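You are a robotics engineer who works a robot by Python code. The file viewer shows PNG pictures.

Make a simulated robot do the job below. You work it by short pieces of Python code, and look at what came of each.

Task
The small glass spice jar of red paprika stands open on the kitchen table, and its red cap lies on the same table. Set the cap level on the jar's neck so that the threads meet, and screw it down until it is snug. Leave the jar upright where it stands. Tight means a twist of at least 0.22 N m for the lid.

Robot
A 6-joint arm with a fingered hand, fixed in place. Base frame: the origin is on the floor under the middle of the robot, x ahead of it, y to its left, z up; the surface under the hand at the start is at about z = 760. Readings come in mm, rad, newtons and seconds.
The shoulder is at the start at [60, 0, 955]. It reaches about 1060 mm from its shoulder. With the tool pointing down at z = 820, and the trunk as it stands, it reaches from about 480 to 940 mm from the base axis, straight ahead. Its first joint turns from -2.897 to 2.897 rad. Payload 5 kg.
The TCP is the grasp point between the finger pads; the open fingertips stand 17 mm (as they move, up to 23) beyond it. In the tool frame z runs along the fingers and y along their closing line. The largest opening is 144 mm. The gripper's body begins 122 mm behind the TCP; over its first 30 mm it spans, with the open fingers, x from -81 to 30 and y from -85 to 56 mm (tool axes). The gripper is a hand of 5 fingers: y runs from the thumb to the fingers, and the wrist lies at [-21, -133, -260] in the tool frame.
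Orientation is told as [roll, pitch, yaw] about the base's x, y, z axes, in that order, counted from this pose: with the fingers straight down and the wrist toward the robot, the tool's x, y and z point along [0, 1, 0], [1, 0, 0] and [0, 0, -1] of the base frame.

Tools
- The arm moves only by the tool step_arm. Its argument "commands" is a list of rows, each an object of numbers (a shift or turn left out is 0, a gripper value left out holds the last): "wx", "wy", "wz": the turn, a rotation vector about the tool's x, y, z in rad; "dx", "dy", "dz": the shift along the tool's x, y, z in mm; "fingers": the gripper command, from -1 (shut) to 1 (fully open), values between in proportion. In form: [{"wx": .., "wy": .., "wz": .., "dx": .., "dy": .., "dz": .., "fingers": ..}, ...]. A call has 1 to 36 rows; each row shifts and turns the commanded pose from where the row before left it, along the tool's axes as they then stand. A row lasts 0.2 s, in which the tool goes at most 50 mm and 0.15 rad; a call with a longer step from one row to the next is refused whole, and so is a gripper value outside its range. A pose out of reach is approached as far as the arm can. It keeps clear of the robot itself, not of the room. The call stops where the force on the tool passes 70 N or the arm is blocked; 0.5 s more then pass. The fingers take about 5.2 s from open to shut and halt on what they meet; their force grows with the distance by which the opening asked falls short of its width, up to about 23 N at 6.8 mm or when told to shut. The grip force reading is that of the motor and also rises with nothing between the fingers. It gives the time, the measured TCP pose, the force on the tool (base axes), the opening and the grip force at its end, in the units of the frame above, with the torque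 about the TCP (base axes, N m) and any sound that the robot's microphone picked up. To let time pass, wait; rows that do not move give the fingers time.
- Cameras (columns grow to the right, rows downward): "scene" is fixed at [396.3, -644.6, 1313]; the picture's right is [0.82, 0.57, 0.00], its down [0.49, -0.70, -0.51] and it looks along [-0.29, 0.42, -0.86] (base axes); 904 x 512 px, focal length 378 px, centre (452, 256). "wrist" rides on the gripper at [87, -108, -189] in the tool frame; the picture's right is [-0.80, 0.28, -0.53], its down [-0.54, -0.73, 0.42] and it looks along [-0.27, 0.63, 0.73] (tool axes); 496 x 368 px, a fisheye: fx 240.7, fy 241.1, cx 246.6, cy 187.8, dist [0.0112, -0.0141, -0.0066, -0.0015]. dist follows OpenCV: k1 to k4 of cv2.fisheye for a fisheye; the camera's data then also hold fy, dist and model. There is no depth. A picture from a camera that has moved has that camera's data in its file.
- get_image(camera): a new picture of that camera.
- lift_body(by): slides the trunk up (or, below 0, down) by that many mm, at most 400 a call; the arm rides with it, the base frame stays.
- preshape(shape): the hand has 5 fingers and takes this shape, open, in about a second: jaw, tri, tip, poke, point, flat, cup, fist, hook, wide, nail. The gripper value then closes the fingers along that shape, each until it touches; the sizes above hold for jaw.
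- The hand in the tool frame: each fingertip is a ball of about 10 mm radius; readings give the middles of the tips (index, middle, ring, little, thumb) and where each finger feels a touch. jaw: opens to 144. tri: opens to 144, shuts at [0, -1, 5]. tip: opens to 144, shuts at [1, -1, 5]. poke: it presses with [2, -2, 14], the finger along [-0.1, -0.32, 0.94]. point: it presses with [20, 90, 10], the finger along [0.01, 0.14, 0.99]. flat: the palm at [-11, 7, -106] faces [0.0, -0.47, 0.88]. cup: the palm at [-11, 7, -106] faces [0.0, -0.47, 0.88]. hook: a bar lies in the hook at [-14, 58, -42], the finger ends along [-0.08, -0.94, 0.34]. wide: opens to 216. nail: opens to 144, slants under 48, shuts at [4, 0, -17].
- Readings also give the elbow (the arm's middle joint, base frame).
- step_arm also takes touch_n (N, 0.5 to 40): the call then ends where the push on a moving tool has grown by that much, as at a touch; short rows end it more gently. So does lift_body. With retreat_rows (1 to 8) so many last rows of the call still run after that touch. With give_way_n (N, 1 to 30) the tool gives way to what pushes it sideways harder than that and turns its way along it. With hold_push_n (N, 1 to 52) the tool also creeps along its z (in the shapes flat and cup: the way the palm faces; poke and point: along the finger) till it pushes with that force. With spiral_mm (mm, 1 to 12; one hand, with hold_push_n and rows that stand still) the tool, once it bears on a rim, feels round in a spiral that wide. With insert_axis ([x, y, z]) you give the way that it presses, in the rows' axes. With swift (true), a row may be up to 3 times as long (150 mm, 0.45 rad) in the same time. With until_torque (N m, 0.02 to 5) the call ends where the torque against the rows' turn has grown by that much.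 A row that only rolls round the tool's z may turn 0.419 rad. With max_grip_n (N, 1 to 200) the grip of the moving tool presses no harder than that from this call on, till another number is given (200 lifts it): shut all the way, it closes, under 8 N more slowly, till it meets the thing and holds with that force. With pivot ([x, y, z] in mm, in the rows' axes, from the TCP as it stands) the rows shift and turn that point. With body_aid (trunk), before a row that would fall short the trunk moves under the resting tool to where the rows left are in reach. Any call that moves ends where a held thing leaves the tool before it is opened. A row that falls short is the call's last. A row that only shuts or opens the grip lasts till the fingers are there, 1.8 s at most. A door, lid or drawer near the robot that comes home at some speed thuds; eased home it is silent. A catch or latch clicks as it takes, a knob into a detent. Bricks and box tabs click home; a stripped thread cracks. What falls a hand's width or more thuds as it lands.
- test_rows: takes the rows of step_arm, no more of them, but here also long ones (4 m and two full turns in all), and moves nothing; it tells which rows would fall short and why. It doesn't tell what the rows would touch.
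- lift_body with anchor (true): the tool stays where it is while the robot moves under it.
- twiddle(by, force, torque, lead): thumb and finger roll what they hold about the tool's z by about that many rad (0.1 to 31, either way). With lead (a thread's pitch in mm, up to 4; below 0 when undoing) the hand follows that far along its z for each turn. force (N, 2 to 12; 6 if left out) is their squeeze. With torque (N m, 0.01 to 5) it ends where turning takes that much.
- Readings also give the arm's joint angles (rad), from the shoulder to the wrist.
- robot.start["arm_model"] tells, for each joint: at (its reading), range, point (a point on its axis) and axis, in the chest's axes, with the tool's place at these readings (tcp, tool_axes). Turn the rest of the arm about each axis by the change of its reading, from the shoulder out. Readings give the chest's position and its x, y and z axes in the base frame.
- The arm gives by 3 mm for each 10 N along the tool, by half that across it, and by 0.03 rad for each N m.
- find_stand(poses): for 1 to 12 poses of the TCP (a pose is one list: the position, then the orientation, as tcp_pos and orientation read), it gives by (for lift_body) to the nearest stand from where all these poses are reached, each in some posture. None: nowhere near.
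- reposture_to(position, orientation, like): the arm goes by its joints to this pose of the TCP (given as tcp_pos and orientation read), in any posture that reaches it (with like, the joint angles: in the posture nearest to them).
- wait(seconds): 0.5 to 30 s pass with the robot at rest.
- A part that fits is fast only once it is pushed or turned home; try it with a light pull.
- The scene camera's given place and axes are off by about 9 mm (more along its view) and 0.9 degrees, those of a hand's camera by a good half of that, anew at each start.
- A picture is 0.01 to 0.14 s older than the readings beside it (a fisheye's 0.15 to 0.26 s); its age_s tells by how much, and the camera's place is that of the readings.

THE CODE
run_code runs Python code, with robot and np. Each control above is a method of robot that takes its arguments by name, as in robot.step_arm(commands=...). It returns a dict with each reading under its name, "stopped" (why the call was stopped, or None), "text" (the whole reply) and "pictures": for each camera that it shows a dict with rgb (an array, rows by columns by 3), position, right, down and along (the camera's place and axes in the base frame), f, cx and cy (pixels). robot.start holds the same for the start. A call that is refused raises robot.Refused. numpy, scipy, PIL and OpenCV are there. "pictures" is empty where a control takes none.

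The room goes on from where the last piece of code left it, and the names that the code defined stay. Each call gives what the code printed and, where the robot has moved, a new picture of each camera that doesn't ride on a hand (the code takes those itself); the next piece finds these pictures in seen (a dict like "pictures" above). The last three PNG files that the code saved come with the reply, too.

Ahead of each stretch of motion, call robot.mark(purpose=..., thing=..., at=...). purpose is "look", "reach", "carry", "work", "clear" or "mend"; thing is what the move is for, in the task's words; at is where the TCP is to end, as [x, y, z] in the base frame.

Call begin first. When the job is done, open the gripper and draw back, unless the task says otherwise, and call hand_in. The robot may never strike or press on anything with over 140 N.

Request:
begin()

```text
The code runs in /workdir/runs/start0.
t: 0.0
tcp_pos: [496.1, -363.3, 978.3]
orientation: [-0.001, 0.0, 0.002]
force: [-0.5, 0.0, -0.8]
torque: [0.0, 0.01, 0.05]
finger_gap: 143.7
grasp_force: 0.0
shape: jaw
fingertips: [[9.1, 81.3, 5.3], [-15.3, 81.7, 5.9], [-38.4, 83.2, -0.6], [-61.7, 80.0, -25.9], [-0.4, -82.3, 3.2]]
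joint angles: [0.902, 0.12, 0.0, 1.695, 0.29, 1.152, -1.471]
elbow: [109.9, -62.7, 1303.9]
trunk travel left (down, up): [-364.0, 226.0]
chest position: [0.0, 0.0, 955.2]
chest axes: [[1.0, -0.0002, -0.0005], [0.0002, 1.0, 0.0006], [0.0005, -0.0006, 1.0]]
at 0 s; pictures: scene
```

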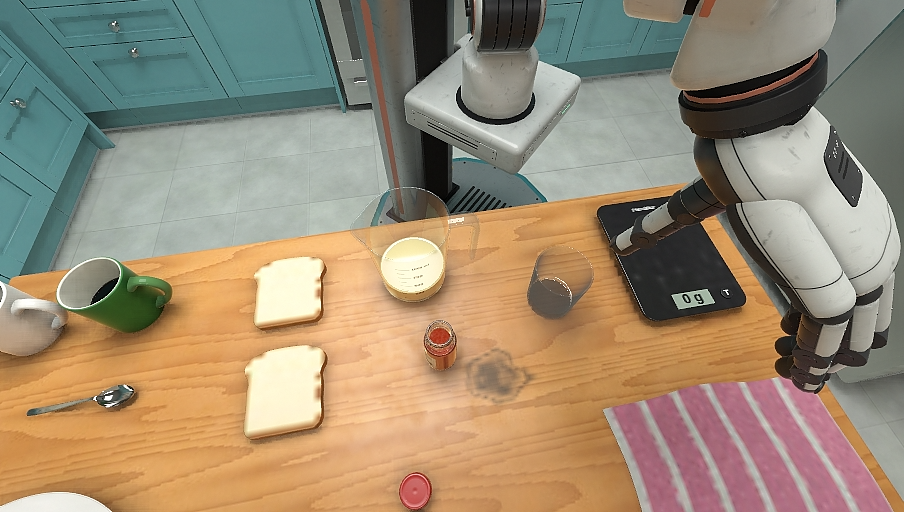

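```python
from PIL import Image
import cv2
s=robot.start
for k,v in s.items():
    if k not in('pictures','text'): print(k,v)
p=robot.get_image(camera='scene')['pictures']['scene']
print({k:v for k,v in p.items() if k!='rgb'})
def crop(pic,box,sc,name):
    im=Image.fromarray(pic['rgb']).crop(box); im=im.resize((im.width*sc,im.height*sc),Image.BICUBIC); im.save(name)
crop(p,(400,305,480,385),10,'a.png')
crop(p,(385,455,445,512),12,'b.png')
w=robot.get_image(camera='wrist')['pictures']['wrist']
print({k:v for k,v in w.items() if k!='rgb'})
crop(w,(0,0,496,368),2,'c.png')
S0=p;W0=w
```

```text
stopped None
t 0.0
tcp_pos [496.1, -363.3, 978.3]
orientation [-0.001, 0.0, 0.002]
force [-0.5, 0.0, -0.8]
torque [0.0, 0.01, 0.05]
finger_gap 143.7
grasp_force 0.0
shape jaw
fingertips [[9.1, 81.3, 5.3], [-15.3, 81.7, 5.9], [-38.4, 83.2, -0.6], [-61.7, 80.0, -25.9], [-0.4, -82.3, 3.2]]
joint angles [0.902, 0.12, 0.0, 1.695, 0.29, 1.152, -1.471]
elbow [109.9, -62.7, 1303.9]
trunk travel left (down, up) [-364.0, 226.0]
chest position [0.0, 0.0, 955.2]
chest axes [[1.0, -0.0002, -0.0005], [0.0002, 1.0, 0.0006], [0.0005, -0.0006, 1.0]]
arm_model {'at': [0.90251, 0.1206, 0.0, 1.69524, 0.29025, 1.15139, -1.47096], 'range': [[-2.86234, 2.86234], [-1.46608, 2.05949], [0.0, 0.0], [0.03491, 2.56563], [-2.86234, 2.86234], [-2.86234, 2.86234], [-3.00197, 3.00197]], 'point': [[59.6, 0.5, -171.4], [59.5, 0.6, 0.3], [67.4, -9.4, 105.6], [109.8, -63.1, 346.8], [194.6, -170.6, 353.0], [362.3, -383.0, 285.6], [404.5, -383.1, 229.7]], 'axis': [[0.0005, -0.0006, -1.0], [0.7849, 0.6196, 0.0], [0.0, 0.0, 0.0], [0.7849, 0.6196, 0.0], [0.6012, -0.7616, -0.2418], [0.9891, 0.0861, 0.1196], [0.6022, -0.0006, -0.7983]], 'slides': [False, False, False, False, False, False, False], 'tcp': [495.8, -361.9, 25.4],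 'tool_axes': [[0.0002, 1.0, -0.0006], [1.0, -0.0002, 0.0005], [0.0005, -0.0006, -1.0]]}
{'position': array([ 396.3, -644.6, 1313. ]), 'right': array([0.8203, 0.5719, 0.    ]), 'down': array([ 0.4911, -0.7044, -0.5125]), 'along': array([-0.2931,  0.4204, -0.8587]), 'f': 378.0, 'cx': 452.0, 'cy': 256.0, 'age_s': 0.107}
{'position': array([ 388.6, -276.6, 1168.7]), 'right': array([ 0.284 , -0.7961,  0.5343]), 'down': array([-0.7251, -0.5429, -0.4236]), 'along': array([ 0.6273, -0.2671, -0.7315]), 'f': 240.7, 'cx': 246.6, 'cy': 187.8, 'fy': 241.1, 'dist': array([ 0.0112, -0.0141, -0.0066, -0.0015]), 'model': 'fisheye', 'age_s': 0.226}
at 0 s; pictures: a.png, b.png, c.png
```

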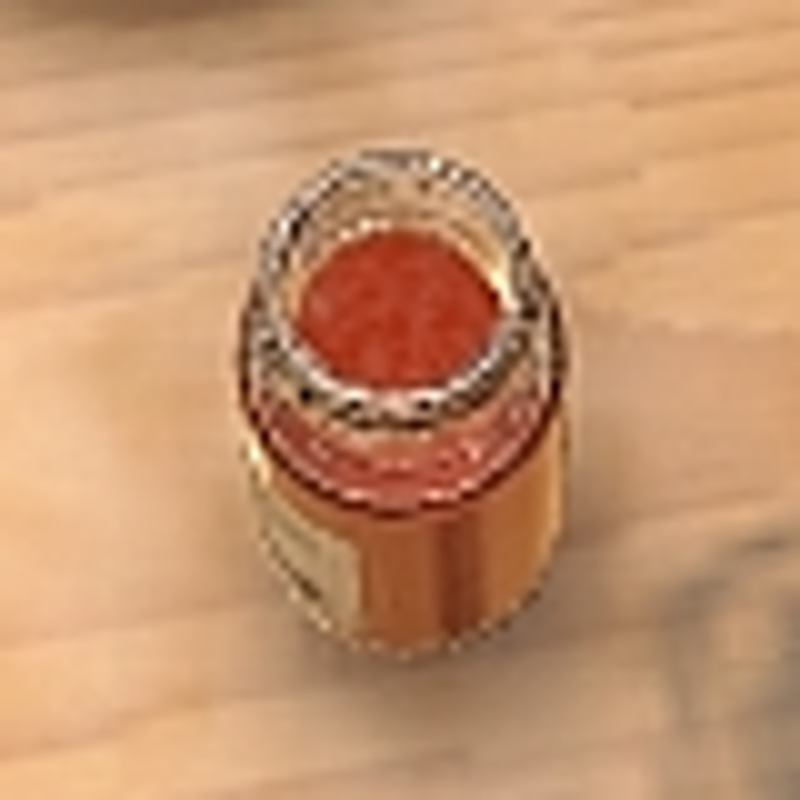

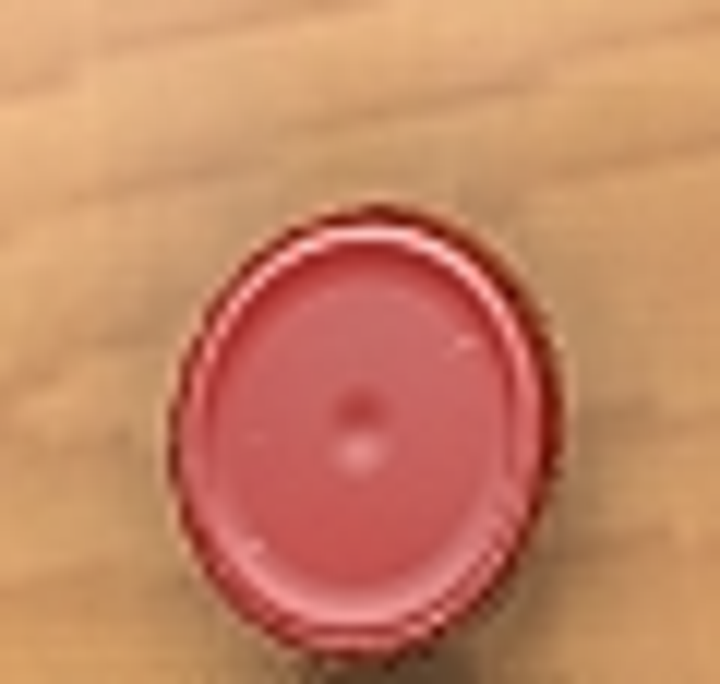

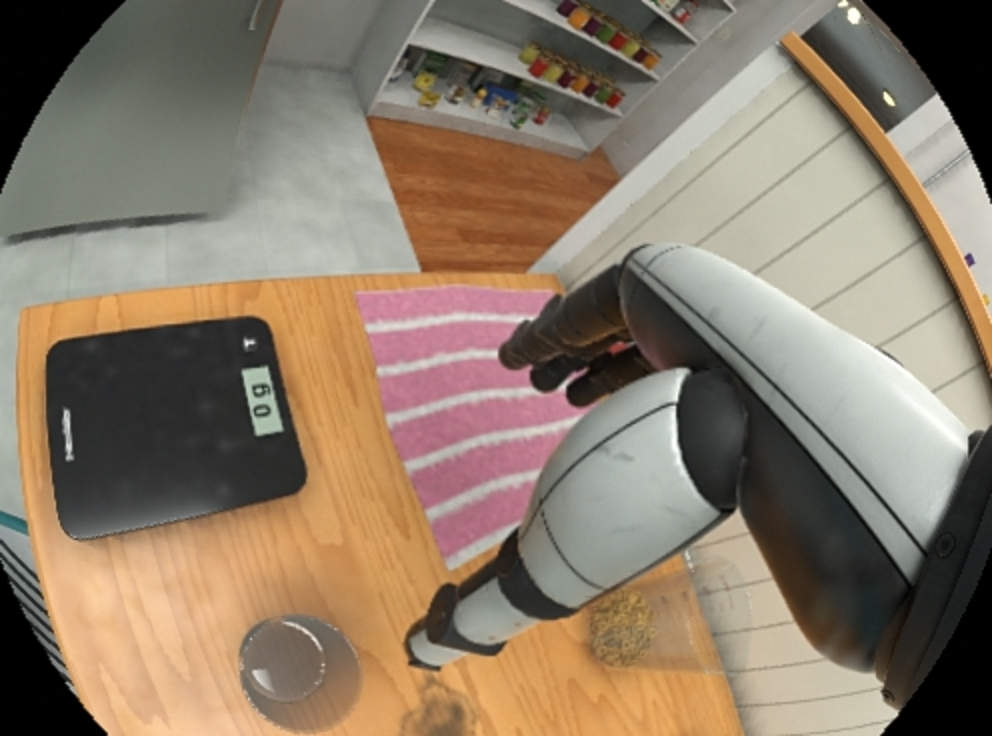

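```python
from scipy.spatial.transform import Rotation as Rot
def axes(p): return np.array([p['right'],p['down'],p['along']],float)
def ray(p,u,v):
    if p.get('model')=='fisheye':
        K=np.array([[p['f'],0,p['cx']],[0,p['fy'],p['cy']],[0,0,1]])
        x=(u-p['cx'])/p['f'];y=(v-p['cy'])/p['fy'];td=np.hypot(x,y);t=td;k=p['dist']
        for i in range(30): t=td/(1+k[0]*t**2+k[1]*t**4+k[2]*t**6+k[3]*t**8)
        d=np.array([x/td*np.sin(t),y/td*np.sin(t),np.cos(t)])
    else: d=np.array([(u-p['cx'])/p['f'],(v-p['cy'])/p['f'],1])
    d=axes(p).T@d
    return d/np.linalg.norm(d)
def hit(p,u,v,z):
    d=ray(p,u,v);o=np.array(p['position']);return o+d*(z-o[2])/d[2]
def proj(p,P):
    P=np.atleast_2d(P);c=(P-np.array(p['position']))@axes(p).T
    if p.get('model')=='fisheye':
        r=np.hypot(c[:,0],c[:,1]);t=np.arctan2(r,c[:,2]);k=p['dist']
        td=t*(1+k[0]*t**2+k[1]*t**4+k[2]*t**6+k[3]*t**8)
        return np.c_[p['cx']+p['f']*td*c[:,0]/r,p['cy']+p['fy']*td*c[:,1]/r]
    return np.c_[p['cx']+p['f']*c[:,0]/c[:,2],p['cy']+p['f']*c[:,1]/c[:,2]]
np.set_printoptions(precision=3,suppress=True,linewidth=150)
for n,u,v,z in [('cap',415.2,491.5,778),('capL',399,492,775),('capR',432,490,775),('jar top',439.3,333,840),('jar top',439.3,333,850),('jar bottom front',440,371,760),('glass',550,298,760),('jug',413,277,760),('stain',497,375,760),('towel corner',604,409,760),('towel',775,378,760),('bread',325,350,770),('bread',322,425,770),('scale',747,306,765),('table edge',903,505,760),('plate',110,505,770)]:
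    print(n,hit(S0,u,v,z))
for n,u,v,z in [('stain',220,360,760),('towel corner',224,284,760),('towel',178,146,760),('glass',143,330,760),('pasta',308,314,770),('pasta top',355,305,900),('edge',372,368,760),('edge',280,140,760)]:
    print(n,hit(W0,u,v,z))
R0=np.array([[0,1,0],[1,0,0],[0,0,-1]],float).T
def Rof(o): return Rot.from_euler('xyz',o).as_matrix()@R0
def tips(r): return np.array(r['tcp_pos'])+np.array(r['fingertips'])@Rof(r['orientation']).T
print(proj(S0,tips(s)));print(proj(W0,tips(s))*2)
crop(S0,(580,150,904,420),4,'a.png')
```

```text
cap [ 365.873 -678.267  778.   ]
capL [ 349.969 -690.049  775.   ]
capR [ 381.437 -665.607  775.   ]
jar top [ 287.948 -518.039  840.   ]
jar top [ 290.238 -520.715  850.   ]
jar bottom front [ 303.79  -542.165  760.   ]
glass [ 380.68  -348.423  760.   ]
jug [ 177.854 -443.725  760.   ]
stain [ 374.159 -499.998  760.   ]
towel corner [ 518.47  -455.144  760.   ]
towel [ 702.117 -276.473  760.   ]
bread [ 150.402 -615.37   770.   ]
bread [ 218.776 -690.131  770.   ]
scale [ 640.014 -187.062  765.   ]
table edge [ 862.775 -349.338  760.   ]
plate [  73.226 -899.257  770.   ]
stain [ 373.953 -497.105  760.   ]
towel corner [ 512.841 -453.594  760.   ]
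towel [ 727.175 -243.436  760.   ]
glass [ 374.332 -350.843  760.   ]
pasta [ 523.868 -669.943  770.   ]
pasta top [ 529.971 -665.039  900.   ]
edge [  422.037 -1025.003   760.   ]
edge [ 971.933 -470.079  760.   ]
[[781.494 317.264]
 [776.153 338.047]
 [777.934 357.322]
 [790.945 369.82 ]
 [616.038 241.013]]
[[511.427 355.225]
 [542.823 377.634]
 [578.479 391.747]
 [633.752 399.356]
 [429.405 640.441]]
at 0 s; pictures: a.png
```

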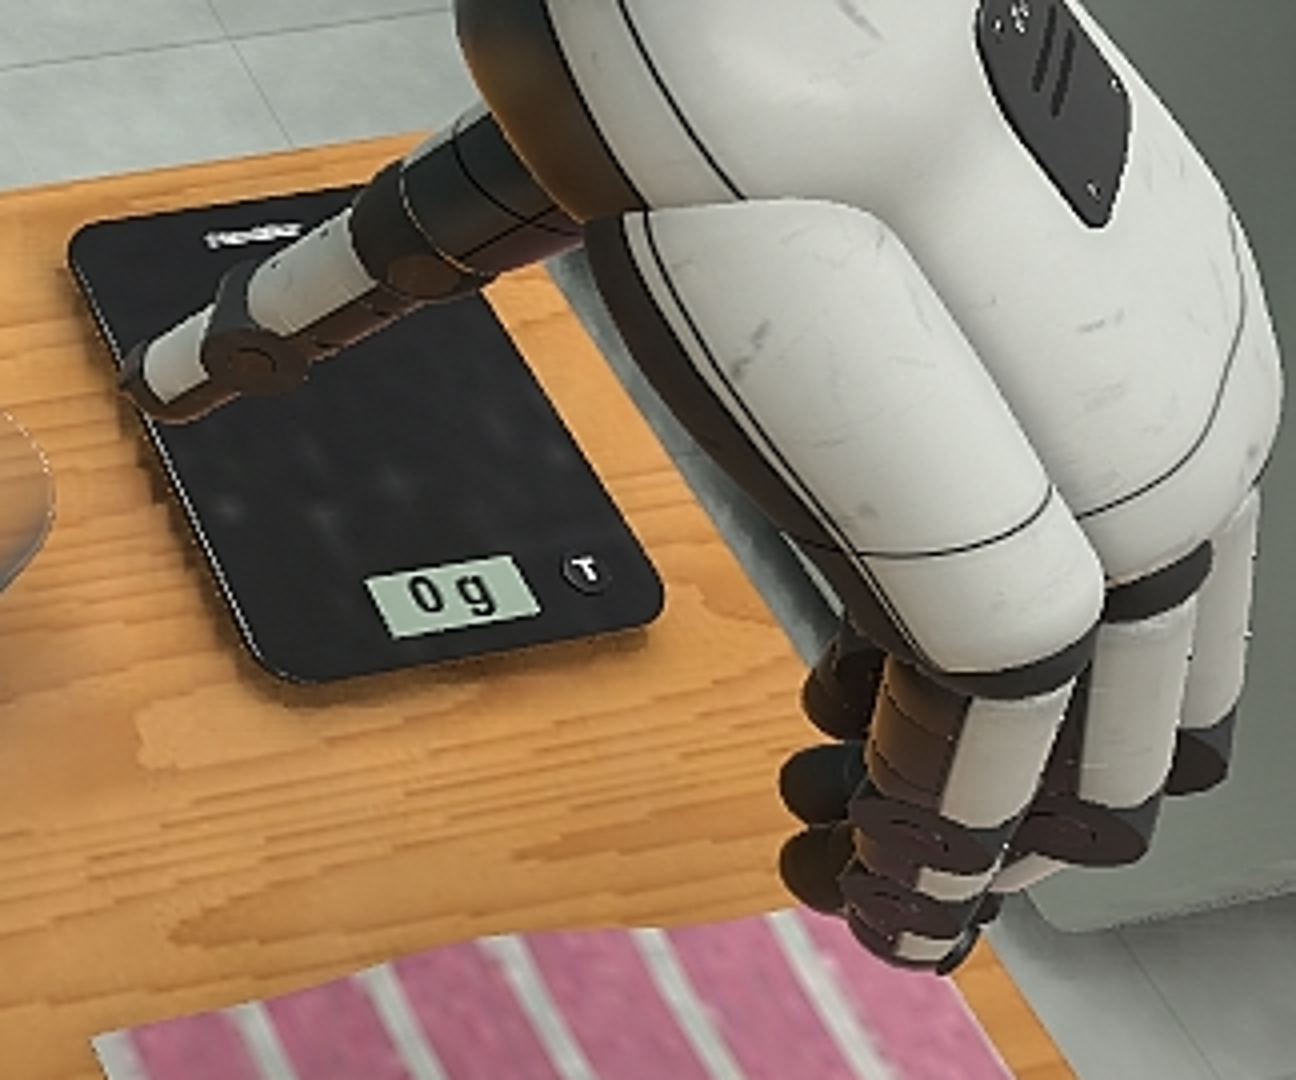

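```python
def avg(cam,n=6):
    ps=[robot.get_image(camera=cam)['pictures'][cam] for i in range(n)]
    q=dict(ps[-1]);q['rgb']=np.mean([x['rgb'] for x in ps],0).round().astype(np.uint8);return q
S0=avg('scene');W0=avg('wrist')
crop(S0,(335,170,615,385),5,'a.png')
crop(W0,(100,250,400,368),4,'b.png')
am=s['arm_model']
def fk(q,chest=np.array([0,0,955.2])):
    R=np.eye(3);t=np.zeros(3);pts=[]
    for i in range(7):
        a=np.array(am['axis'][i]);p0=np.array(am['point'][i])
        pts.append(R@p0+t+chest)
        if np.linalg.norm(a)<.5: continue
        Ri=Rot.from_rotvec(a/np.linalg.norm(a)*(q[i]-am['at'][i])).as_matrix()
        t=R@(p0-Ri@p0)+t;R=R@Ri
    return R@np.array(am['tcp'])+t+chest,R@np.array(am['tool_axes']).T,np.array(pts)
from scipy.optimize import least_squares
def ik(P,Rm,q0,chest=np.array([0,0,955.2])):
    def f(q):
        p,R,_=fk(q,chest);return np.r_[p-P,300*Rot.from_matrix(R@Rm.T).as_rotvec(),q[2]]
    r=least_squares(f,q0);return r.x,np.linalg.norm(r.fun)
for P in ([290,-521,850],[366,-678,778]):
  for sg in (1,-1):
    q=np.array(am['at'])
    for y in np.arange(0,5.1 if sg<0 else 3.2,.3)*sg:
        q,e=ik(np.array(P),Rof([0,0,y]),q)
        print(round(y,1),q,round(e,1),fk(q)[2][5].round())
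    print()
```

```text
0.0 [ 1.394  0.391  0.     1.668  0.379  1.276 -2.105] 0.0 [ 157. -542. 1110.]
0.3 [ 1.385  0.498  0.     1.509  0.22   1.538 -2.378] 0.0 [ 169. -581. 1110.]
0.6 [ 1.358  0.603 -0.     1.345  0.032  1.797 -2.659] 0.0 [ 192. -614. 1110.]
0.9 [ 1.319  0.701 -0.     1.186 -0.188  2.052 -2.966] 0.0 [ 224. -639. 1110.]
1.2 [ 1.271  0.785 -0.     1.047 -0.445  2.301 -3.314] 0.0 [ 262. -653. 1110.]
1.5 [ 1.217  0.845  0.     0.945 -0.735  2.526 -3.7  ] 0.0 [ 302. -655. 1110.]
1.8 [ 1.16   0.87   0.     0.903 -1.01   2.678 -4.075] 0.0 [ 341. -646. 1110.]
2.1 [ 1.103  0.853  0.     0.932 -1.164  2.671 -4.331] 0.0 [ 376. -625. 1110.]
2.4 [ 1.048  0.799 -0.     1.024 -1.192  2.515 -4.456] 0.0 [ 403. -595. 1110.]
2.7 [ 0.999  0.718  0.     1.158 -1.173  2.296 -4.527] 0.0 [ 420. -559. 1110.]
3.0 [ 0.957  0.622 -0.     1.314 -1.149  2.057 -4.587] 0.0 [ 425. -519. 1110.]

-0.0 [ 1.394  0.391  0.     1.668  0.379  1.276 -2.105] 0.0 [ 157. -542. 1110.]
-0.3 [ 1.38   0.288  0.     1.813  0.5    1.012 -1.813] 0.0 [ 156. -502. 1110.]
-0.6 [ 1.341  0.198 -0.     1.932  0.55   0.748 -1.459] 0.0 [ 168. -463. 1110.]
-0.9 [ 1.275  0.131 -0.     2.018  0.415  0.509 -0.936] 0.0 [ 190. -430. 1110.]
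-1.2 [ 1.19   0.096 -0.     2.06  -0.119  0.394 -0.073] 0.0 [ 222. -404. 1110.]
-1.5 [ 1.098  0.101 -0.     2.054 -0.709  0.517  0.728] 0.0 [ 259. -389. 1110.]
-1.8 [ 1.016  0.144 -0.     2.001 -0.967  0.765  1.127] 0.0 [ 299. -386. 1110.]
-2.1 [ 0.956  0.219  0.     1.906 -1.063  1.038  1.337] 0.0 [ 339. -395. 1110.]
-2.4 [ 0.923  0.313 -0.     1.779 -1.099  1.307  1.47 ] 0.0 [ 374. -415. 1110.]
-2.7 [ 0.916  0.417  0.     1.63  -1.116  1.568  1.564] 0.0 [ 401. -445. 1110.]
-3.0 [ 0.93   0.524 -0.     1.469 -1.131  1.822  1.637] 0.0 [ 419. -481. 1110.]
-3.3 [ 0.959  0.628  0.     1.305 -1.15   2.071  1.7  ] 0.0 [ 425. -521. 1110.]
-3.6 [ 1.001  0.723 -0.     1.15  -1.175  2.309  1.759] 0.0 [ 419. -561. 1110.]
-3.9 [ 1.051  0.803  0.     1.018 -1.192  2.526  1.833] 0.0 [ 401. -597. 1110.]
-4.2 [ 1.106  0.855  0.     0.929 -1.16   2.676  1.963] 0.0 [ 374. -627. 1110.]
-4.5 [ 1.163  0.87  -0.     0.903 -0.997  2.673  2.227] 0.0 [ 339. -647. 1110.]
-4.8 [ 1.22   0.843 -0.     0.949 -0.719  2.514  2.606] 0.0 [ 300. -656. 1110.]

0.0 [ 1.328  0.987 -0.     0.874  0.274  1.415 -1.962] 0.0 [ 233. -699. 1038.]
0.3 [ 1.325  1.271  0.     0.359  0.038  1.892 -2.255] 0.0 [ 245. -738. 1038.]
0.6 [ 1.309  1.352  0.     0.205 -0.12   2.14  -2.588] 25.8 [ 257. -737. 1039.]
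0.9 [ 1.283  1.348 -0.     0.205 -0.293  2.308 -2.939] 50.2 [ 276. -731. 1042.]
1.2 [ 1.246  1.343 -0.     0.206 -0.521  2.478 -3.321] 69.5 [ 302. -722. 1046.]
1.5 [ 1.202  1.338 -0.     0.206 -0.798  2.643 -3.732] 82.4 [ 334. -710. 1050.]
1.8 [ 1.152  1.336  0.     0.205 -1.789  3.5   -4.847] 87.5 [ 369. -696. 1051.]
2.1 [ 1.103  1.338 -0.     0.205 -1.92   3.439 -5.097] 84.4 [ 403. -680. 1050.]
2.4 [ 1.057  1.342  0.     0.206 -1.46   2.781 -4.759] 73.3 [ 434. -663. 1047.]
2.7 [ 1.018  1.347 -0.     0.205 -2.435  3.638 -5.867] 55.4 [ 460. -649. 1043.]
3.0 [ 0.989  1.352  0.     0.205 -2.689  3.801 -6.27 ] 32.1 [ 479. -637. 1039.]

-0.0 [ 1.328  0.987 -0.     0.874  0.274  1.415 -1.962] 0.0 [ 233. -699. 1038.]
-0.3 [ 1.314  0.838 -0.     1.136  0.407  1.077 -1.669] 0.0 [ 232. -659. 1038.]
-0.6 [ 1.282  0.733  0.     1.318  0.452  0.781 -1.32 ] 0.0 [ 244. -620. 1038.]
-0.9 [ 1.232  0.663  0.     1.435  0.313  0.541 -0.815] 0.0 [ 266. -587. 1038.]
-1.2 [ 1.17   0.63   0.     1.489 -0.16   0.437 -0.041] 0.0 [ 298. -561. 1038.]
-1.5 [ 1.104  0.636  0.     1.48  -0.671  0.553  0.662] 0.0 [ 335. -546. 1038.]
-1.8 [ 1.044  0.68   0.     1.406 -0.918  0.797  1.025] 0.0 [ 375. -543. 1038.]
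-2.1 [ 0.999  0.76   0.     1.27  -1.028  1.088  1.205] 0.0 [ 415. -552. 1038.]
-2.4 [ 0.973  0.877 -0.     1.068 -1.098  1.408  1.292] 0.0 [ 450. -572. 1038.]
-2.7 [ 0.964  1.045 -0.     0.77  -1.191  1.777  1.297] 0.0 [ 477. -602. 1038.]
-3.0 [ 0.972  1.353 -0.     0.205 -1.452  2.321  1.085] 6.8 [ 490. -630. 1038.]
-3.3 [ 0.99   1.351  0.     0.205 -1.489  2.491  1.222] 33.5 [ 478. -638. 1040.]
-3.6 [ 1.02   1.347 -0.     0.206 -1.496  2.653  1.364] 56.5 [ 459. -650. 1043.]
-3.9 [ 1.059  1.341  0.     0.206 -1.456  2.787  1.535] 74.1 [ 433. -664. 1047.]
-4.2 [ 1.105  1.338  0.     0.205 -1.909  3.439  1.204] 84.8 [ 402. -680. 1050.]
-4.5 [ 1.155  1.336  0.     0.205 -1.785  3.506  1.448] 87.5 [ 367. -697. 1051.]
-4.8 [ 1.205  1.339 -0.     0.205 -1.737  3.649  1.619] 81.9 [ 332. -711. 1050.]
at 0 s; pictures: a.png, b.png
```

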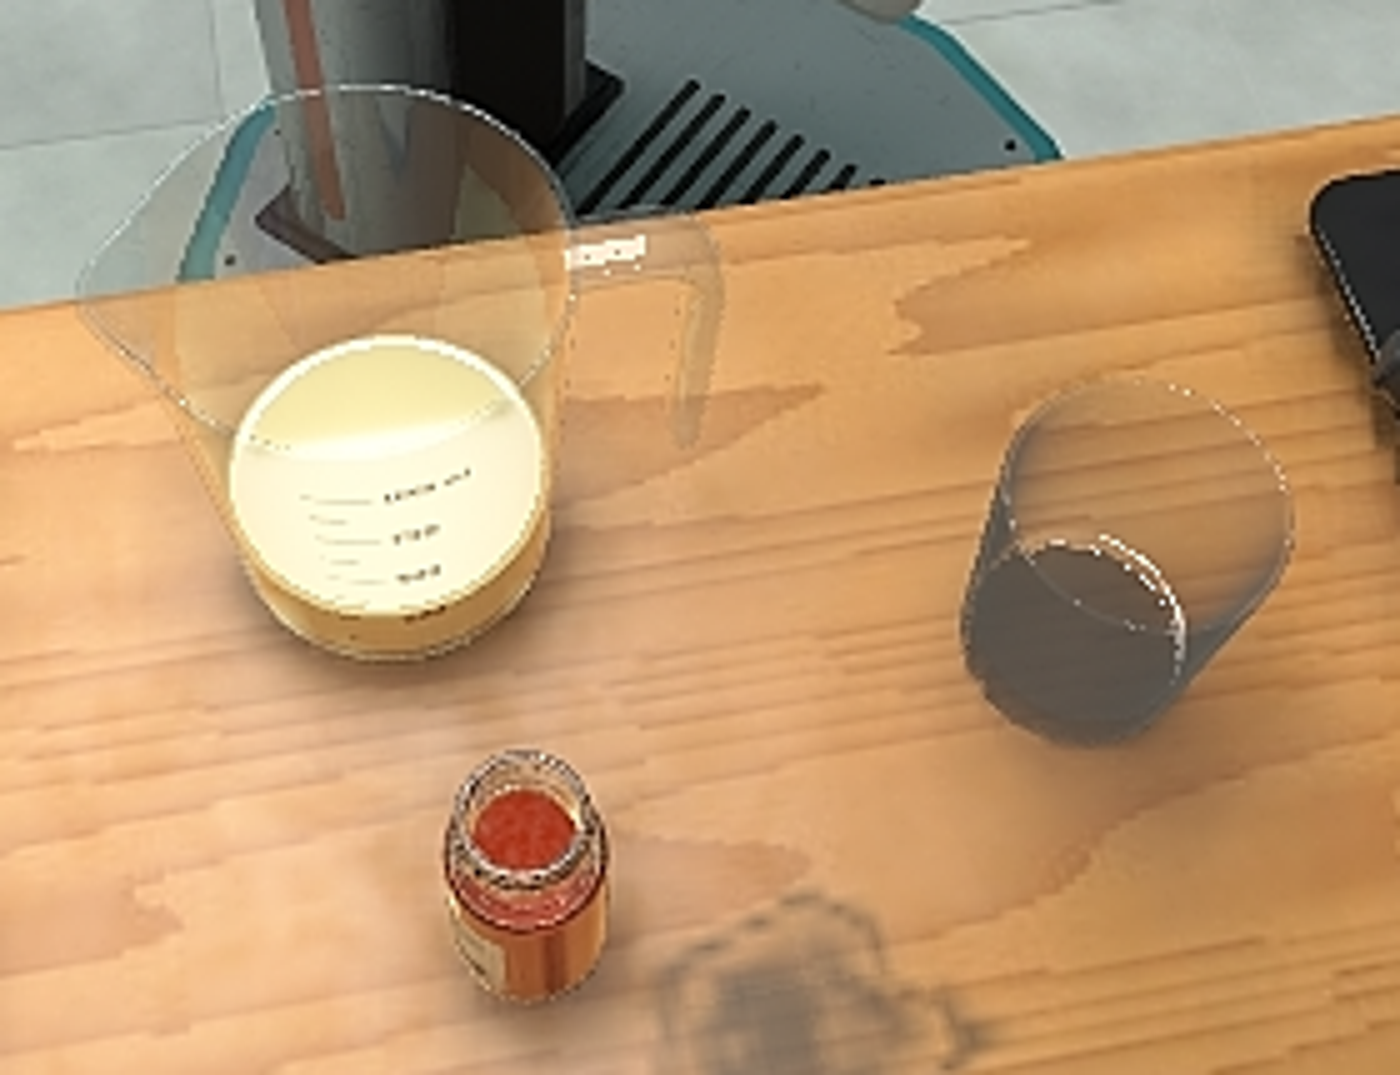

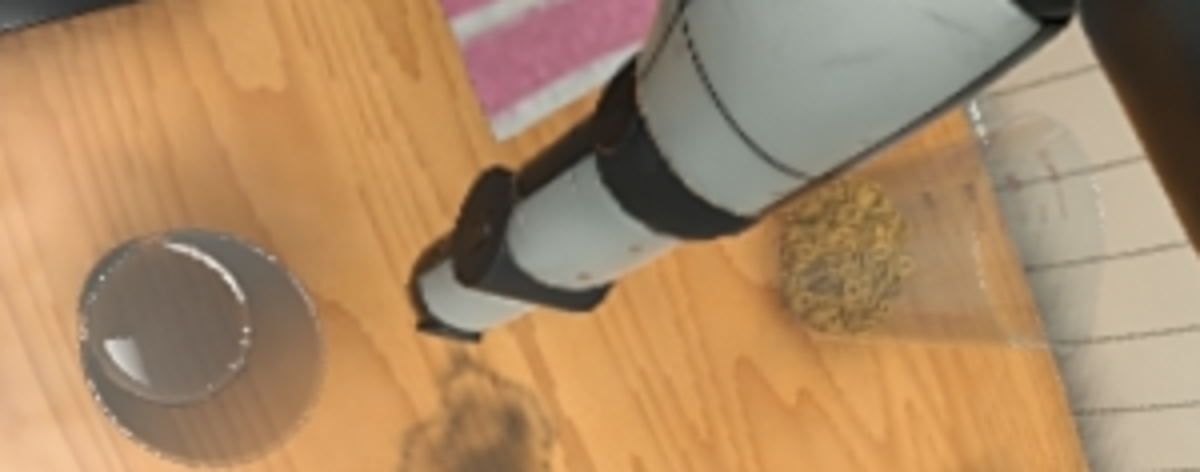

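```python
def circ(c,r,z,n=180):
    a=np.linspace(0,2*np.pi,n,endpoint=False);return np.c_[c[0]+r*np.cos(a),c[1]+r*np.sin(a),np.full(n,z)]
def fitc(p,px,z):
    P=np.array([hit(p,u,v,z)[:2] for u,v in px])
    A=np.c_[2*P,np.ones(len(P))];x=np.linalg.lstsq(A,(P**2).sum(1),rcond=None)[0]
    r=np.sqrt(x[2]+x[0]**2+x[1]**2);return np.array([x[0],x[1],r,np.std(np.linalg.norm(P-x[:2],axis=1))])
def un(pts,o,sc): return [(o[0]+u/sc,o[1]+v/sc) for u,v in pts]
o=(335,170)
print('jug base',fitc(S0,un([(245,565),(300,635),(390,660),(480,630),(548,530)],o,5),760))
for z in (880,900,920,940): print('jug rim',z,fitc(S0,un([(370,86),(480,115),(560,205),(575,280),(520,390),(430,437),(330,453),(240,432),(275,100)],o,5),z),hit(S0,335+715/5,170+240/5,z-10))
print('glass base',fitc(S0,un([(962,630),(990,700),(1090,745),(1170,700),(1060,540)],o,5),762))
for z in (850,870,890): print('glass rim',z,fitc(S0,un([(1130,376),(1230,410),(1293,510),(1250,605),(1150,630),(1050,580),(1005,480),(1040,408)],o,5),z), fitc(W0,un([(190,230),(280,265),(325,345),(290,435),(210,467),(120,420),(82,330)],(100,250),4),z))
print('jar base',fitc(S0,un([(280,590),(330,638),(400,657),(480,640),(535,595)],(400,305),10),761))
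for z in (820,830,840,850): print('jar rim',z,fitc(S0,un([(395,150),(480,180),(535,270),(490,370),(395,405),(300,370),(258,280),(300,190)],(400,305),10),z))
print('pasta base',fitc(W0,un([(780,270),(795,315),(840,335),(790,215),(850,180),(910,260)],(100,250),4),765))
for z in (880,900,920,940): print('pasta rim',z,fitc(W0,un([(975,230),(990,310),(1040,347),(1090,290),(1100,210),(1080,150),(1030,115)],(100,250),4),z))
```

```text
jug base [ 174.835 -437.605   51.123    0.293]
jug rim 880 [ 162.294 -424.273   63.376    0.885] [ 239.31  -353.421  870.   ]
jug rim 900 [ 173.103 -434.45    60.449    0.844] [ 246.398 -366.567  890.   ]
jug rim 920 [ 183.912 -444.627   57.521    0.803] [ 253.485 -379.713  910.   ]
jug rim 940 [ 194.72  -454.803   54.594    0.762] [ 260.573 -392.858  930.   ]
glass base [ 379.835 -349.73    35.239    0.362]
glass rim 850 [ 380.081 -346.137   40.048    0.329] [ 372.996 -348.27    39.327    0.703]
glass rim 870 [ 380.782 -359.03    38.318    0.315] [ 373.975 -343.773   36.859    0.659]
glass rim 890 [ 381.482 -371.922   36.588    0.301] [ 374.954 -339.275   34.391    0.615]
jar base [ 291.487 -522.487   23.092    0.076]
jar rim 820 [ 283.402 -512.026   18.226    0.355]
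jar rim 830 [ 285.692 -514.715   17.857    0.348]
jar rim 840 [ 287.983 -517.404   17.487    0.341]
jar rim 850 [ 290.273 -520.093   17.117    0.333]
pasta base [ 528.003 -688.677   52.618    3.792]
pasta rim 880 [ 541.487 -717.437   64.545    1.435]
pasta rim 900 [ 530.895 -686.898   60.074    1.335]
pasta rim 920 [ 520.304 -656.358   55.602    1.236]
pasta rim 940 [ 509.712 -625.819   51.131    1.136]
at 0 s; pictures: none, as the robot has not moved
```

```python
from scipy.spatial.transform import Slerp
from scipy.interpolate import CubicSpline
last=s
def show(r):
    global last; last=r; print(r['text']); return r
def g(mm): return float(np.clip(mm/72-1,-1,1))
def rows_from(Ps,Rs,P0,R0_,fing=None):
    rows=[];P=np.array(P0,float);R=R0_
    for i,(p,r) in enumerate(zip(Ps,Rs)):
        d=R.T@(p-P);w=Rot.from_matrix(R.T@r).as_rotvec()
        row=dict(dx=d[0],dy=d[1],dz=d[2],wx=w[0],wy=w[1],wz=w[2]);row={k:float(v) for k,v in row.items()}
        if fing is not None: row['fingers']=fing
        rows.append(row);P=p;R=r
    return rows
def path(way,ori,n,fing=None,turn=(0,1)):
    P0=np.array(last['tcp_pos'],float);Ra=Rof(last['orientation']);Rb=Rof(ori)
    W=np.array([P0]+[np.array(w,float) for w in way]);L=np.r_[0,np.cumsum(np.linalg.norm(np.diff(W,axis=0),axis=1))]
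    from scipy.interpolate import PchipInterpolator
    cs=PchipInterpolator(L/L[-1],W);t=np.arange(1,n+1)/n;u=0.3*t+0.7*(3*t**2-2*t**3);u[-1]=1
    sl=Slerp([0,1],Rot.from_matrix([Ra,Rb]))
    return rows_from(cs(u),sl(np.clip((u-turn[0])/(turn[1]-turn[0]),0,1)).as_matrix(),P0,Ra,fing)
views=[(s,W0,S0)]
def snap():
    w=avg('wrist',5);sc=avg('scene',4);views.append((last,w,sc));crop(w,(0,0,496,368),3,'w.png');return w,sc
robot.mark(purpose='reach',thing='red cap',at=[366,-676,775])
show(robot.preshape(shape='tri'))
rows=path([[395,-585,962],[366,-674,925]],[0,0,-0.15],16,g(66))
print(robot.test_rows(commands=rows)['text'])
show(robot.step_arm(commands=rows))
W1,S1=snap()
```

```text
t: 0.9
tcp_pos: [496.0, -362.9, 978.8]
orientation: [-0.001, 0.0, 0.0]
force: [-0.7, 0.0, -0.1]
torque: [-0.01, -0.01, -0.03]
finger_gap: 142.2
grasp_force: 0.1
shape: tri
fingertips: [[12.1, 80.6, 4.4], [-13.8, 81.9, 5.1], [-35.9, -11.3, -76.4], [-51.8, -12.6, -79.8], [-0.4, -82.3, 3.2]]
joint angles: [0.902, 0.119, 0.0, 1.695, 0.29, 1.152, -1.47]
elbow: [111.1, -65.4, 1302.4]
trunk travel left (down, up): [-364.0, 226.0]
chest position: [0.0, 0.0, 955.2]
chest axes: [[1.0, 0.0, -0.0005], [0.0, 1.0, 0.0006], [0.0005, -0.0006, 1.0]]
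every row is in reach
fingertips at the last pose, as now bent (base frame): [[448.0, -674.0, 921.0], [445.0, -699.0, 920.0], [350.0, -707.0, 1002.0], [346.0, -723.0, 1006.0], [284.0, -661.0, 923.0]]
t: 5.3
tcp_pos: [366.5, -673.0, 924.5]
orientation: [-0.001, 0.001, -0.15]
force: [0.0, -0.2, 0.2]
torque: [0.01, -0.04, -0.01]
finger_gap: 66.2
grasp_force: 0.0
shape: tri
fingertips: [[11.8, 43.4, 5.4], [-12.7, 43.1, 5.3], [-34.8, -10.2, -78.0], [-50.9, -12.1, -86.4], [0.1, -43.7, 5.1]]
joint angles: [1.321, 0.808, 0.0, 0.82, 0.168, 1.531, -1.731]
elbow: [130.8, -274.0, 1171.2]
joints allow a turn about the tool's z of: [2.443, -0.175]
trunk travel left (down, up): [-364.0, 226.0]
chest position: [-0.2, -0.8, 954.9]
chest axes: [[1.0, 0.0, -0.0002], [0.0, 1.0, 0.0017], [0.0002, -0.0017, 1.0]]
at 5 s; pictures: scene, w.png
```

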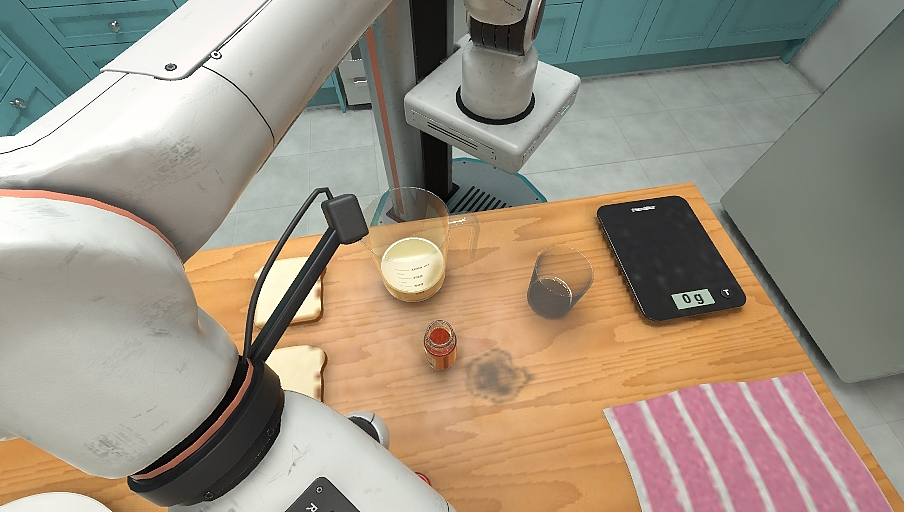

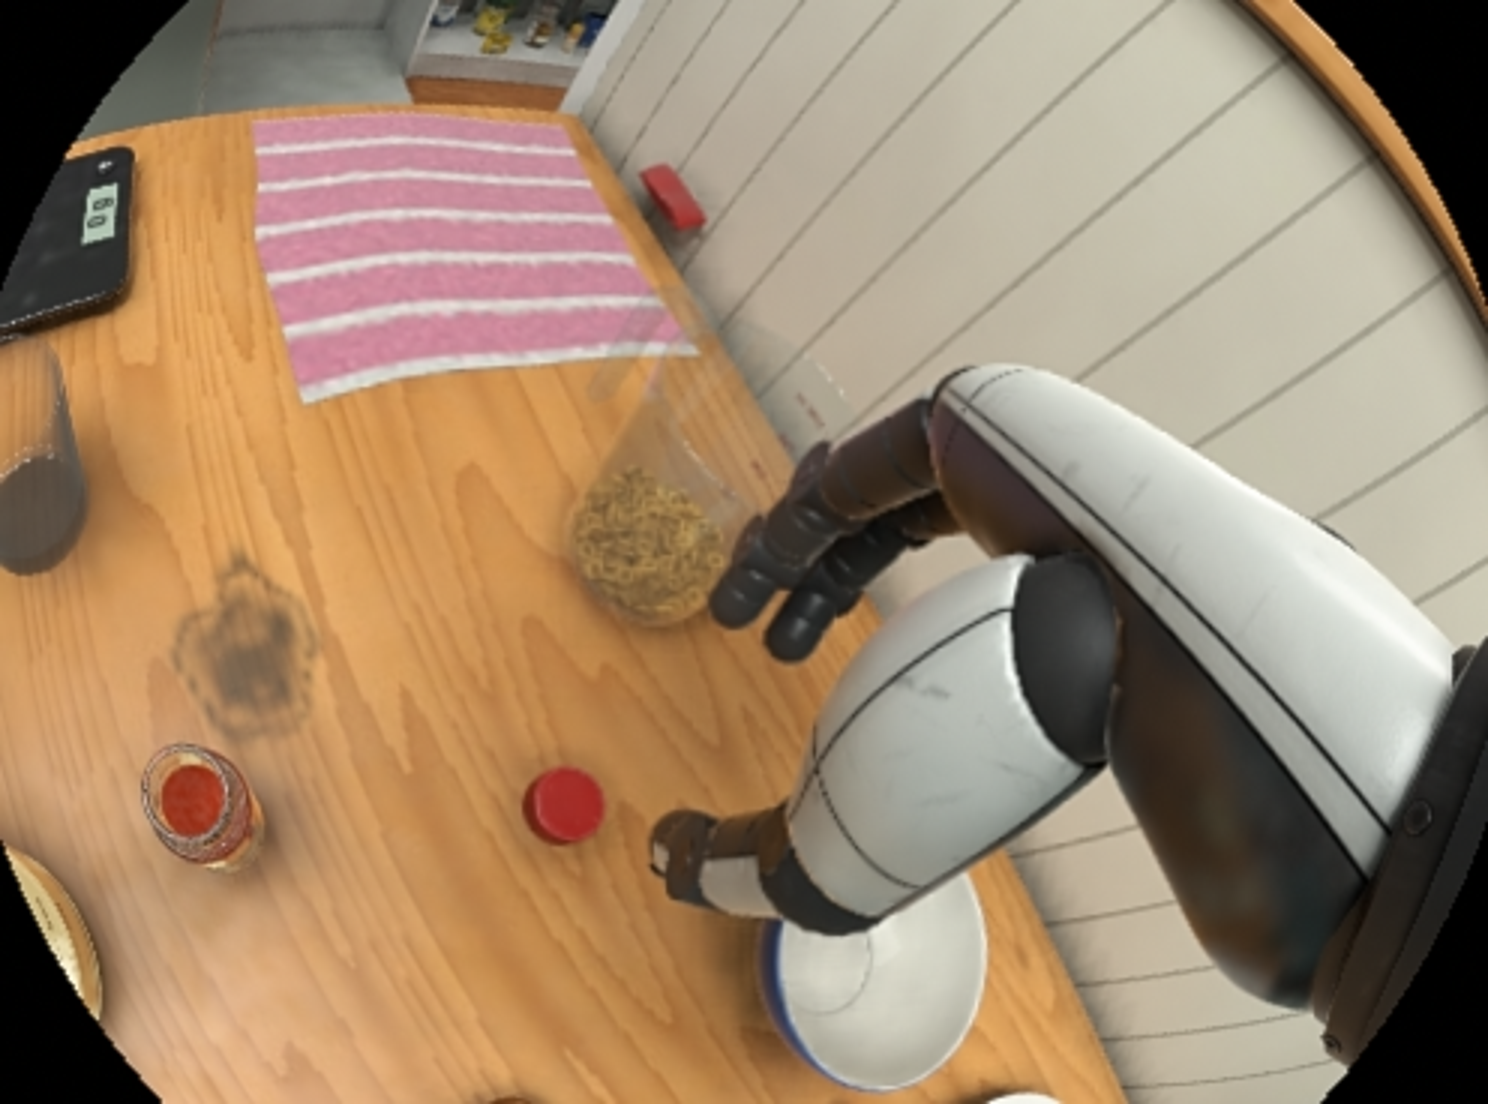

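```python
crop(W1,(165,245,215,295),16,'a.png')
crop(W1,(40,240,100,300),14,'b.png')
def over(p,box,sc,curves,name):
    im=np.array(Image.fromarray(p['rgb']).crop(box).resize(((box[2]-box[0])*sc,(box[3]-box[1])*sc),Image.BICUBIC))
    for c in curves:
        for u,v in proj(p,c): cv2.circle(im,(int(round((u+.5*(p.get('model')=='fisheye')-box[0])*sc)),int(round((v+.5*(p.get('model')=='fisheye')-box[1])*sc))),1,(0,255,0),-1)
    Image.fromarray(im).save(name)
def ball(p,c,r=10):
    d=c-p['position'];d/=np.linalg.norm(d);a=np.cross(d,[1,0,0]);a/=np.linalg.norm(a);b=np.cross(d,a);t=np.linspace(0,6.28,50)[:,None]
    return c+r*(np.cos(t)*a+np.sin(t)*b)
over(W1,(200,150,320,315),7,[ball(W1,c) for c in tips(last)[[0,1,4]]],'c.png')
print(hit(W1,570/3,803/3,776),hit(W1,648/3,550/3,765),hit(W1,820/3,960/3,765),hit(W1,878/3,965/3,830))
```

```text
[ 358.801 -671.582  776.   ] [ 524.825 -678.028  765.   ] [ 314.347 -843.812  765.   ] [ 308.992 -830.542  830.   ]
at 5 s; pictures: a.png, b.png, c.png
```

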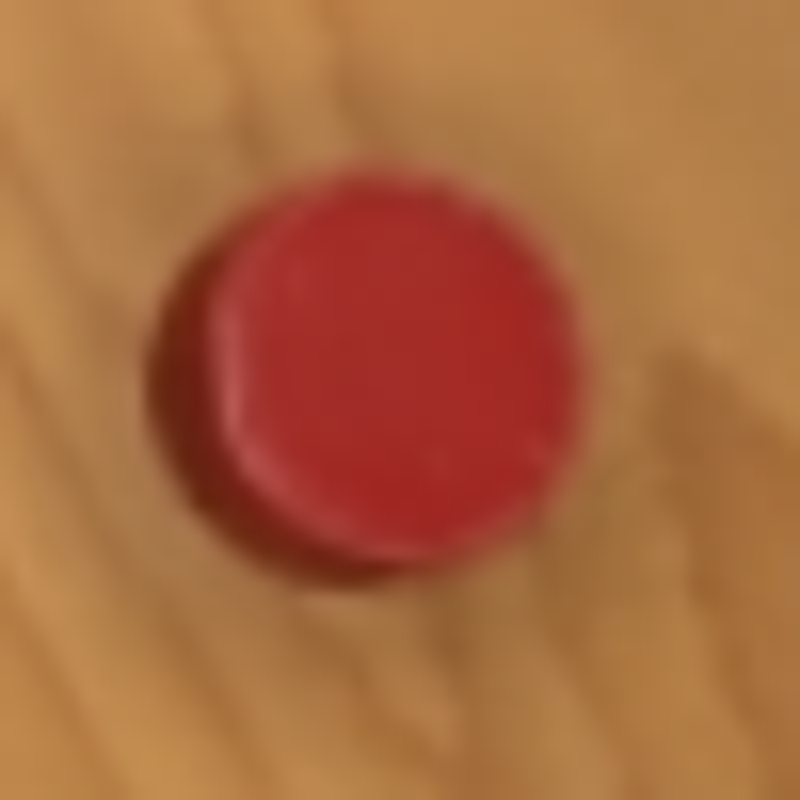

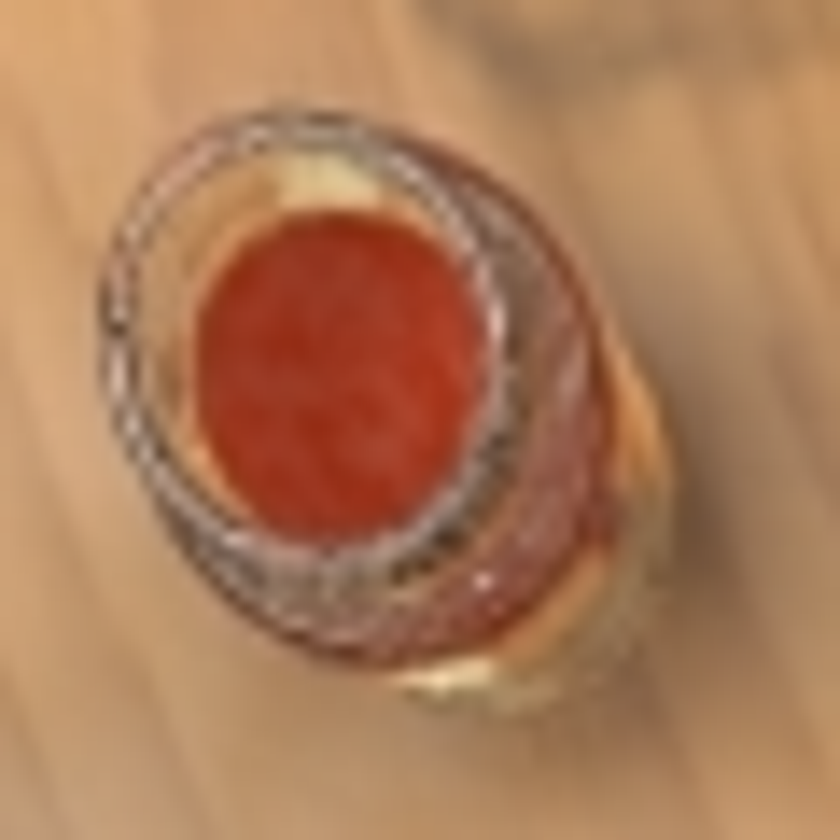

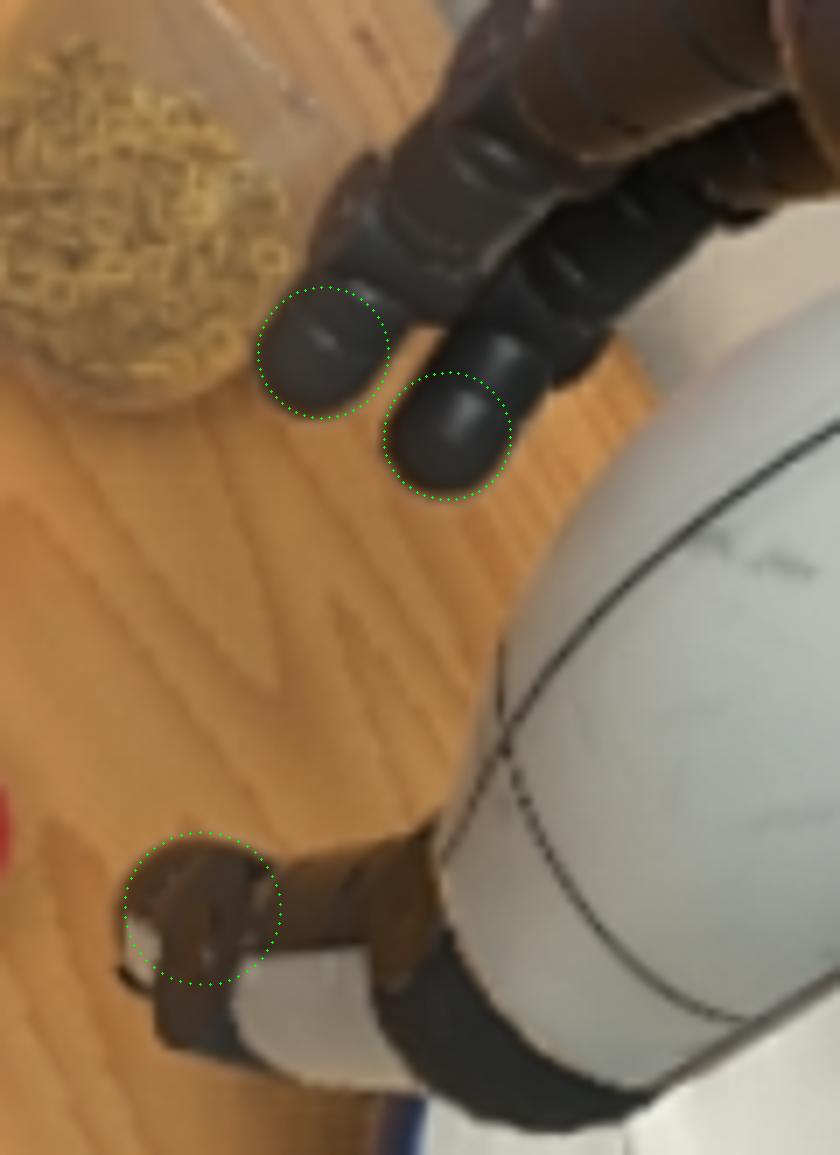

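```python
def unw(pts,o,sc): return [(o[0]+u/sc-.5,o[1]+v/sc-.5) for u,v in pts]
captop1=unw([(380,165),(490,195),(565,280),(590,380),(560,490),(480,553),(400,565),(300,530),(230,440),(208,330),(240,230),(300,185)],(165,245),16)
capbot1=unw([(146,370),(160,455),(215,540),(290,583),(340,590),(170,285)],(165,245),16)
jarrim1=unw([(290,103),(400,140),(480,230),(512,340),(490,460),(420,540),(320,575),(220,550),(140,470),(98,330),(120,220),(200,130)],(40,240),14)
for z in (772,776,780): print(z,fitc(W1,captop1,z))
print(fitc(W1,capbot1,760))
for z in (840,850,860): print(z,fitc(W1,jarrim1,z))
def ortho(p,x0,x1,y0,y1,z=760,res=1.):
    X,Y=np.meshgrid(np.arange(x0,x1,res),np.arange(y1,y0,-res));uv=proj(p,np.c_[X.ravel(),Y.ravel(),np.full(X.size,z)])
    if p.get('model')!='fisheye': uv-=.5
    return cv2.remap(p['rgb'],uv[:,0].reshape(X.shape).astype('f4'),uv[:,1].reshape(X.shape).astype('f4'),cv2.INTER_CUBIC)
B=(150,800,-800,-150)
Image.fromarray(np.hstack([ortho(p,*B) for p in (S0,W0,W1)])).save('a.png')
```

```text
772 [ 360.314 -671.995   19.086    0.19 ]
776 [ 359.279 -670.813   18.862    0.188]
780 [ 358.244 -669.632   18.639    0.186]
[ 358.205 -670.09    19.06     0.097]
840 [ 287.199 -512.594   17.782    0.183]
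850 [ 286.64  -514.731   17.132    0.176]
860 [ 286.081 -516.869   16.482    0.169]
at 5 s; pictures: a.png
```

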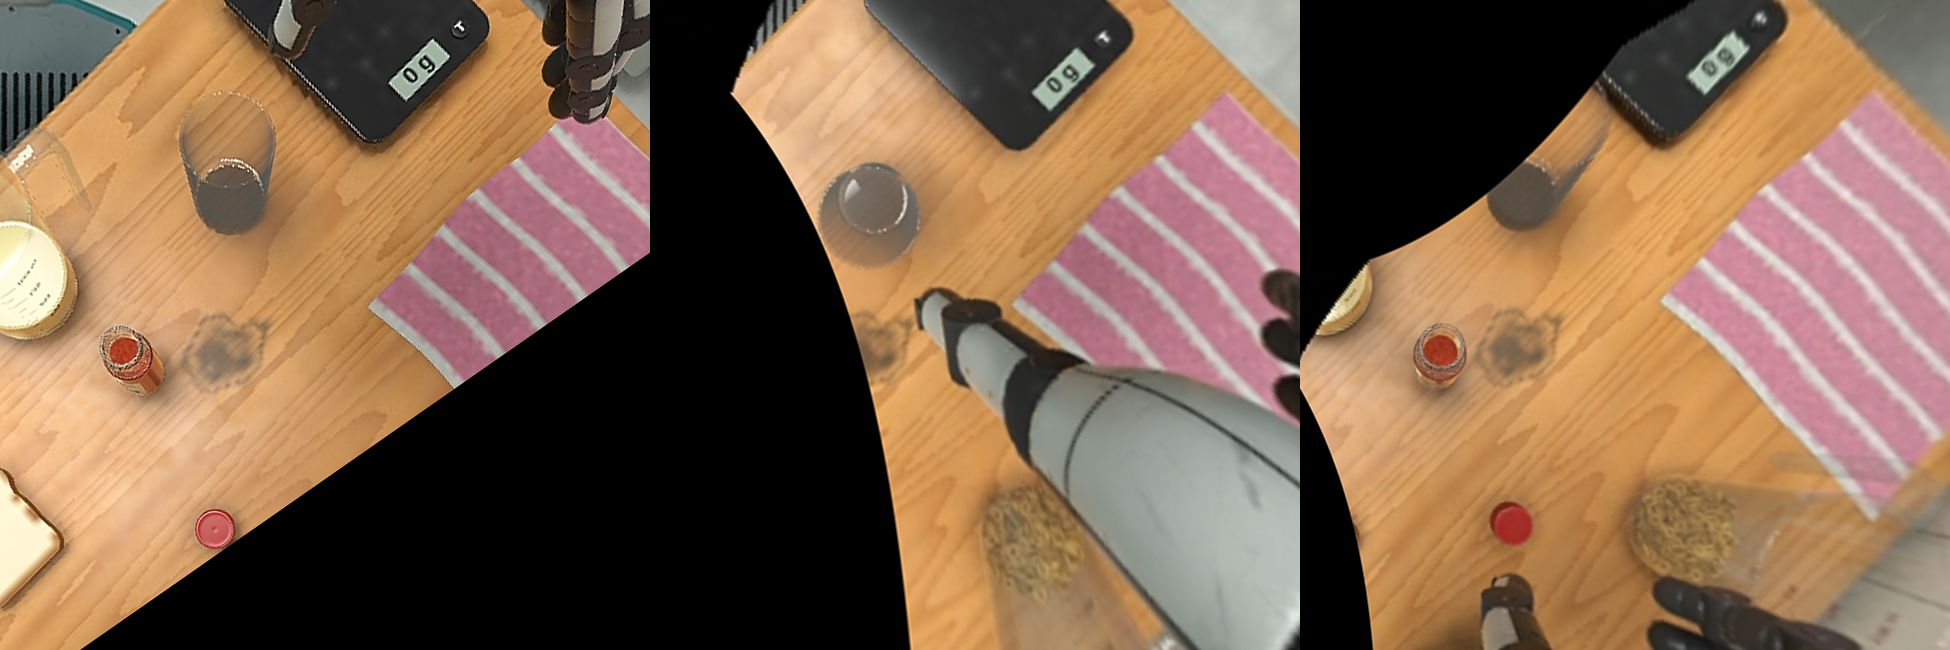

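```python
print('handle',hit(W1,673/3,197/3,900))
show(robot.step_arm(commands=path([[359.5,-670.5,870],[358.5,-670,812]],[0,0,-0.15],7)))
W2,S2=snap()
over(W2,(180,170,310,315),7,[ball(W2,c) for c in tips(last)[[0,1,4]]]+[circ((358.3,-670),19,779,60),circ((358.3,-670),19,760,60)],'c.png')
```

```text
handle [ 662.539 -584.269  900.   ]
t: 7.1
tcp_pos: [357.8, -669.4, 813.7]
orientation: [-0.001, 0.001, -0.15]
force: [0.5, -0.7, -0.5]
torque: [0.0, -0.03, -0.01]
finger_gap: 66.2
grasp_force: 0.1
shape: tri
fingertips: [[11.8, 43.4, 5.4], [-12.7, 43.1, 5.3], [-34.8, -10.2, -78.0], [-50.9, -12.1, -86.4], [0.1, -43.7, 5.1]]
joint angles: [1.332, 0.827, 0.0, 1.058, 0.323, 1.283, -1.815]
elbow: [129.2, -278.1, 1165.9]
joints allow a turn about the tool's z of: [0.873, -0.524]
trunk travel left (down, up): [-364.0, 226.0]
chest position: [-0.2, -0.8, 954.9]
chest axes: [[1.0, 0.0, -0.0002], [0.0, 1.0, 0.0017], [0.0002, -0.0017, 1.0]]
at 7 s; pictures: scene, w.png, c.png
```

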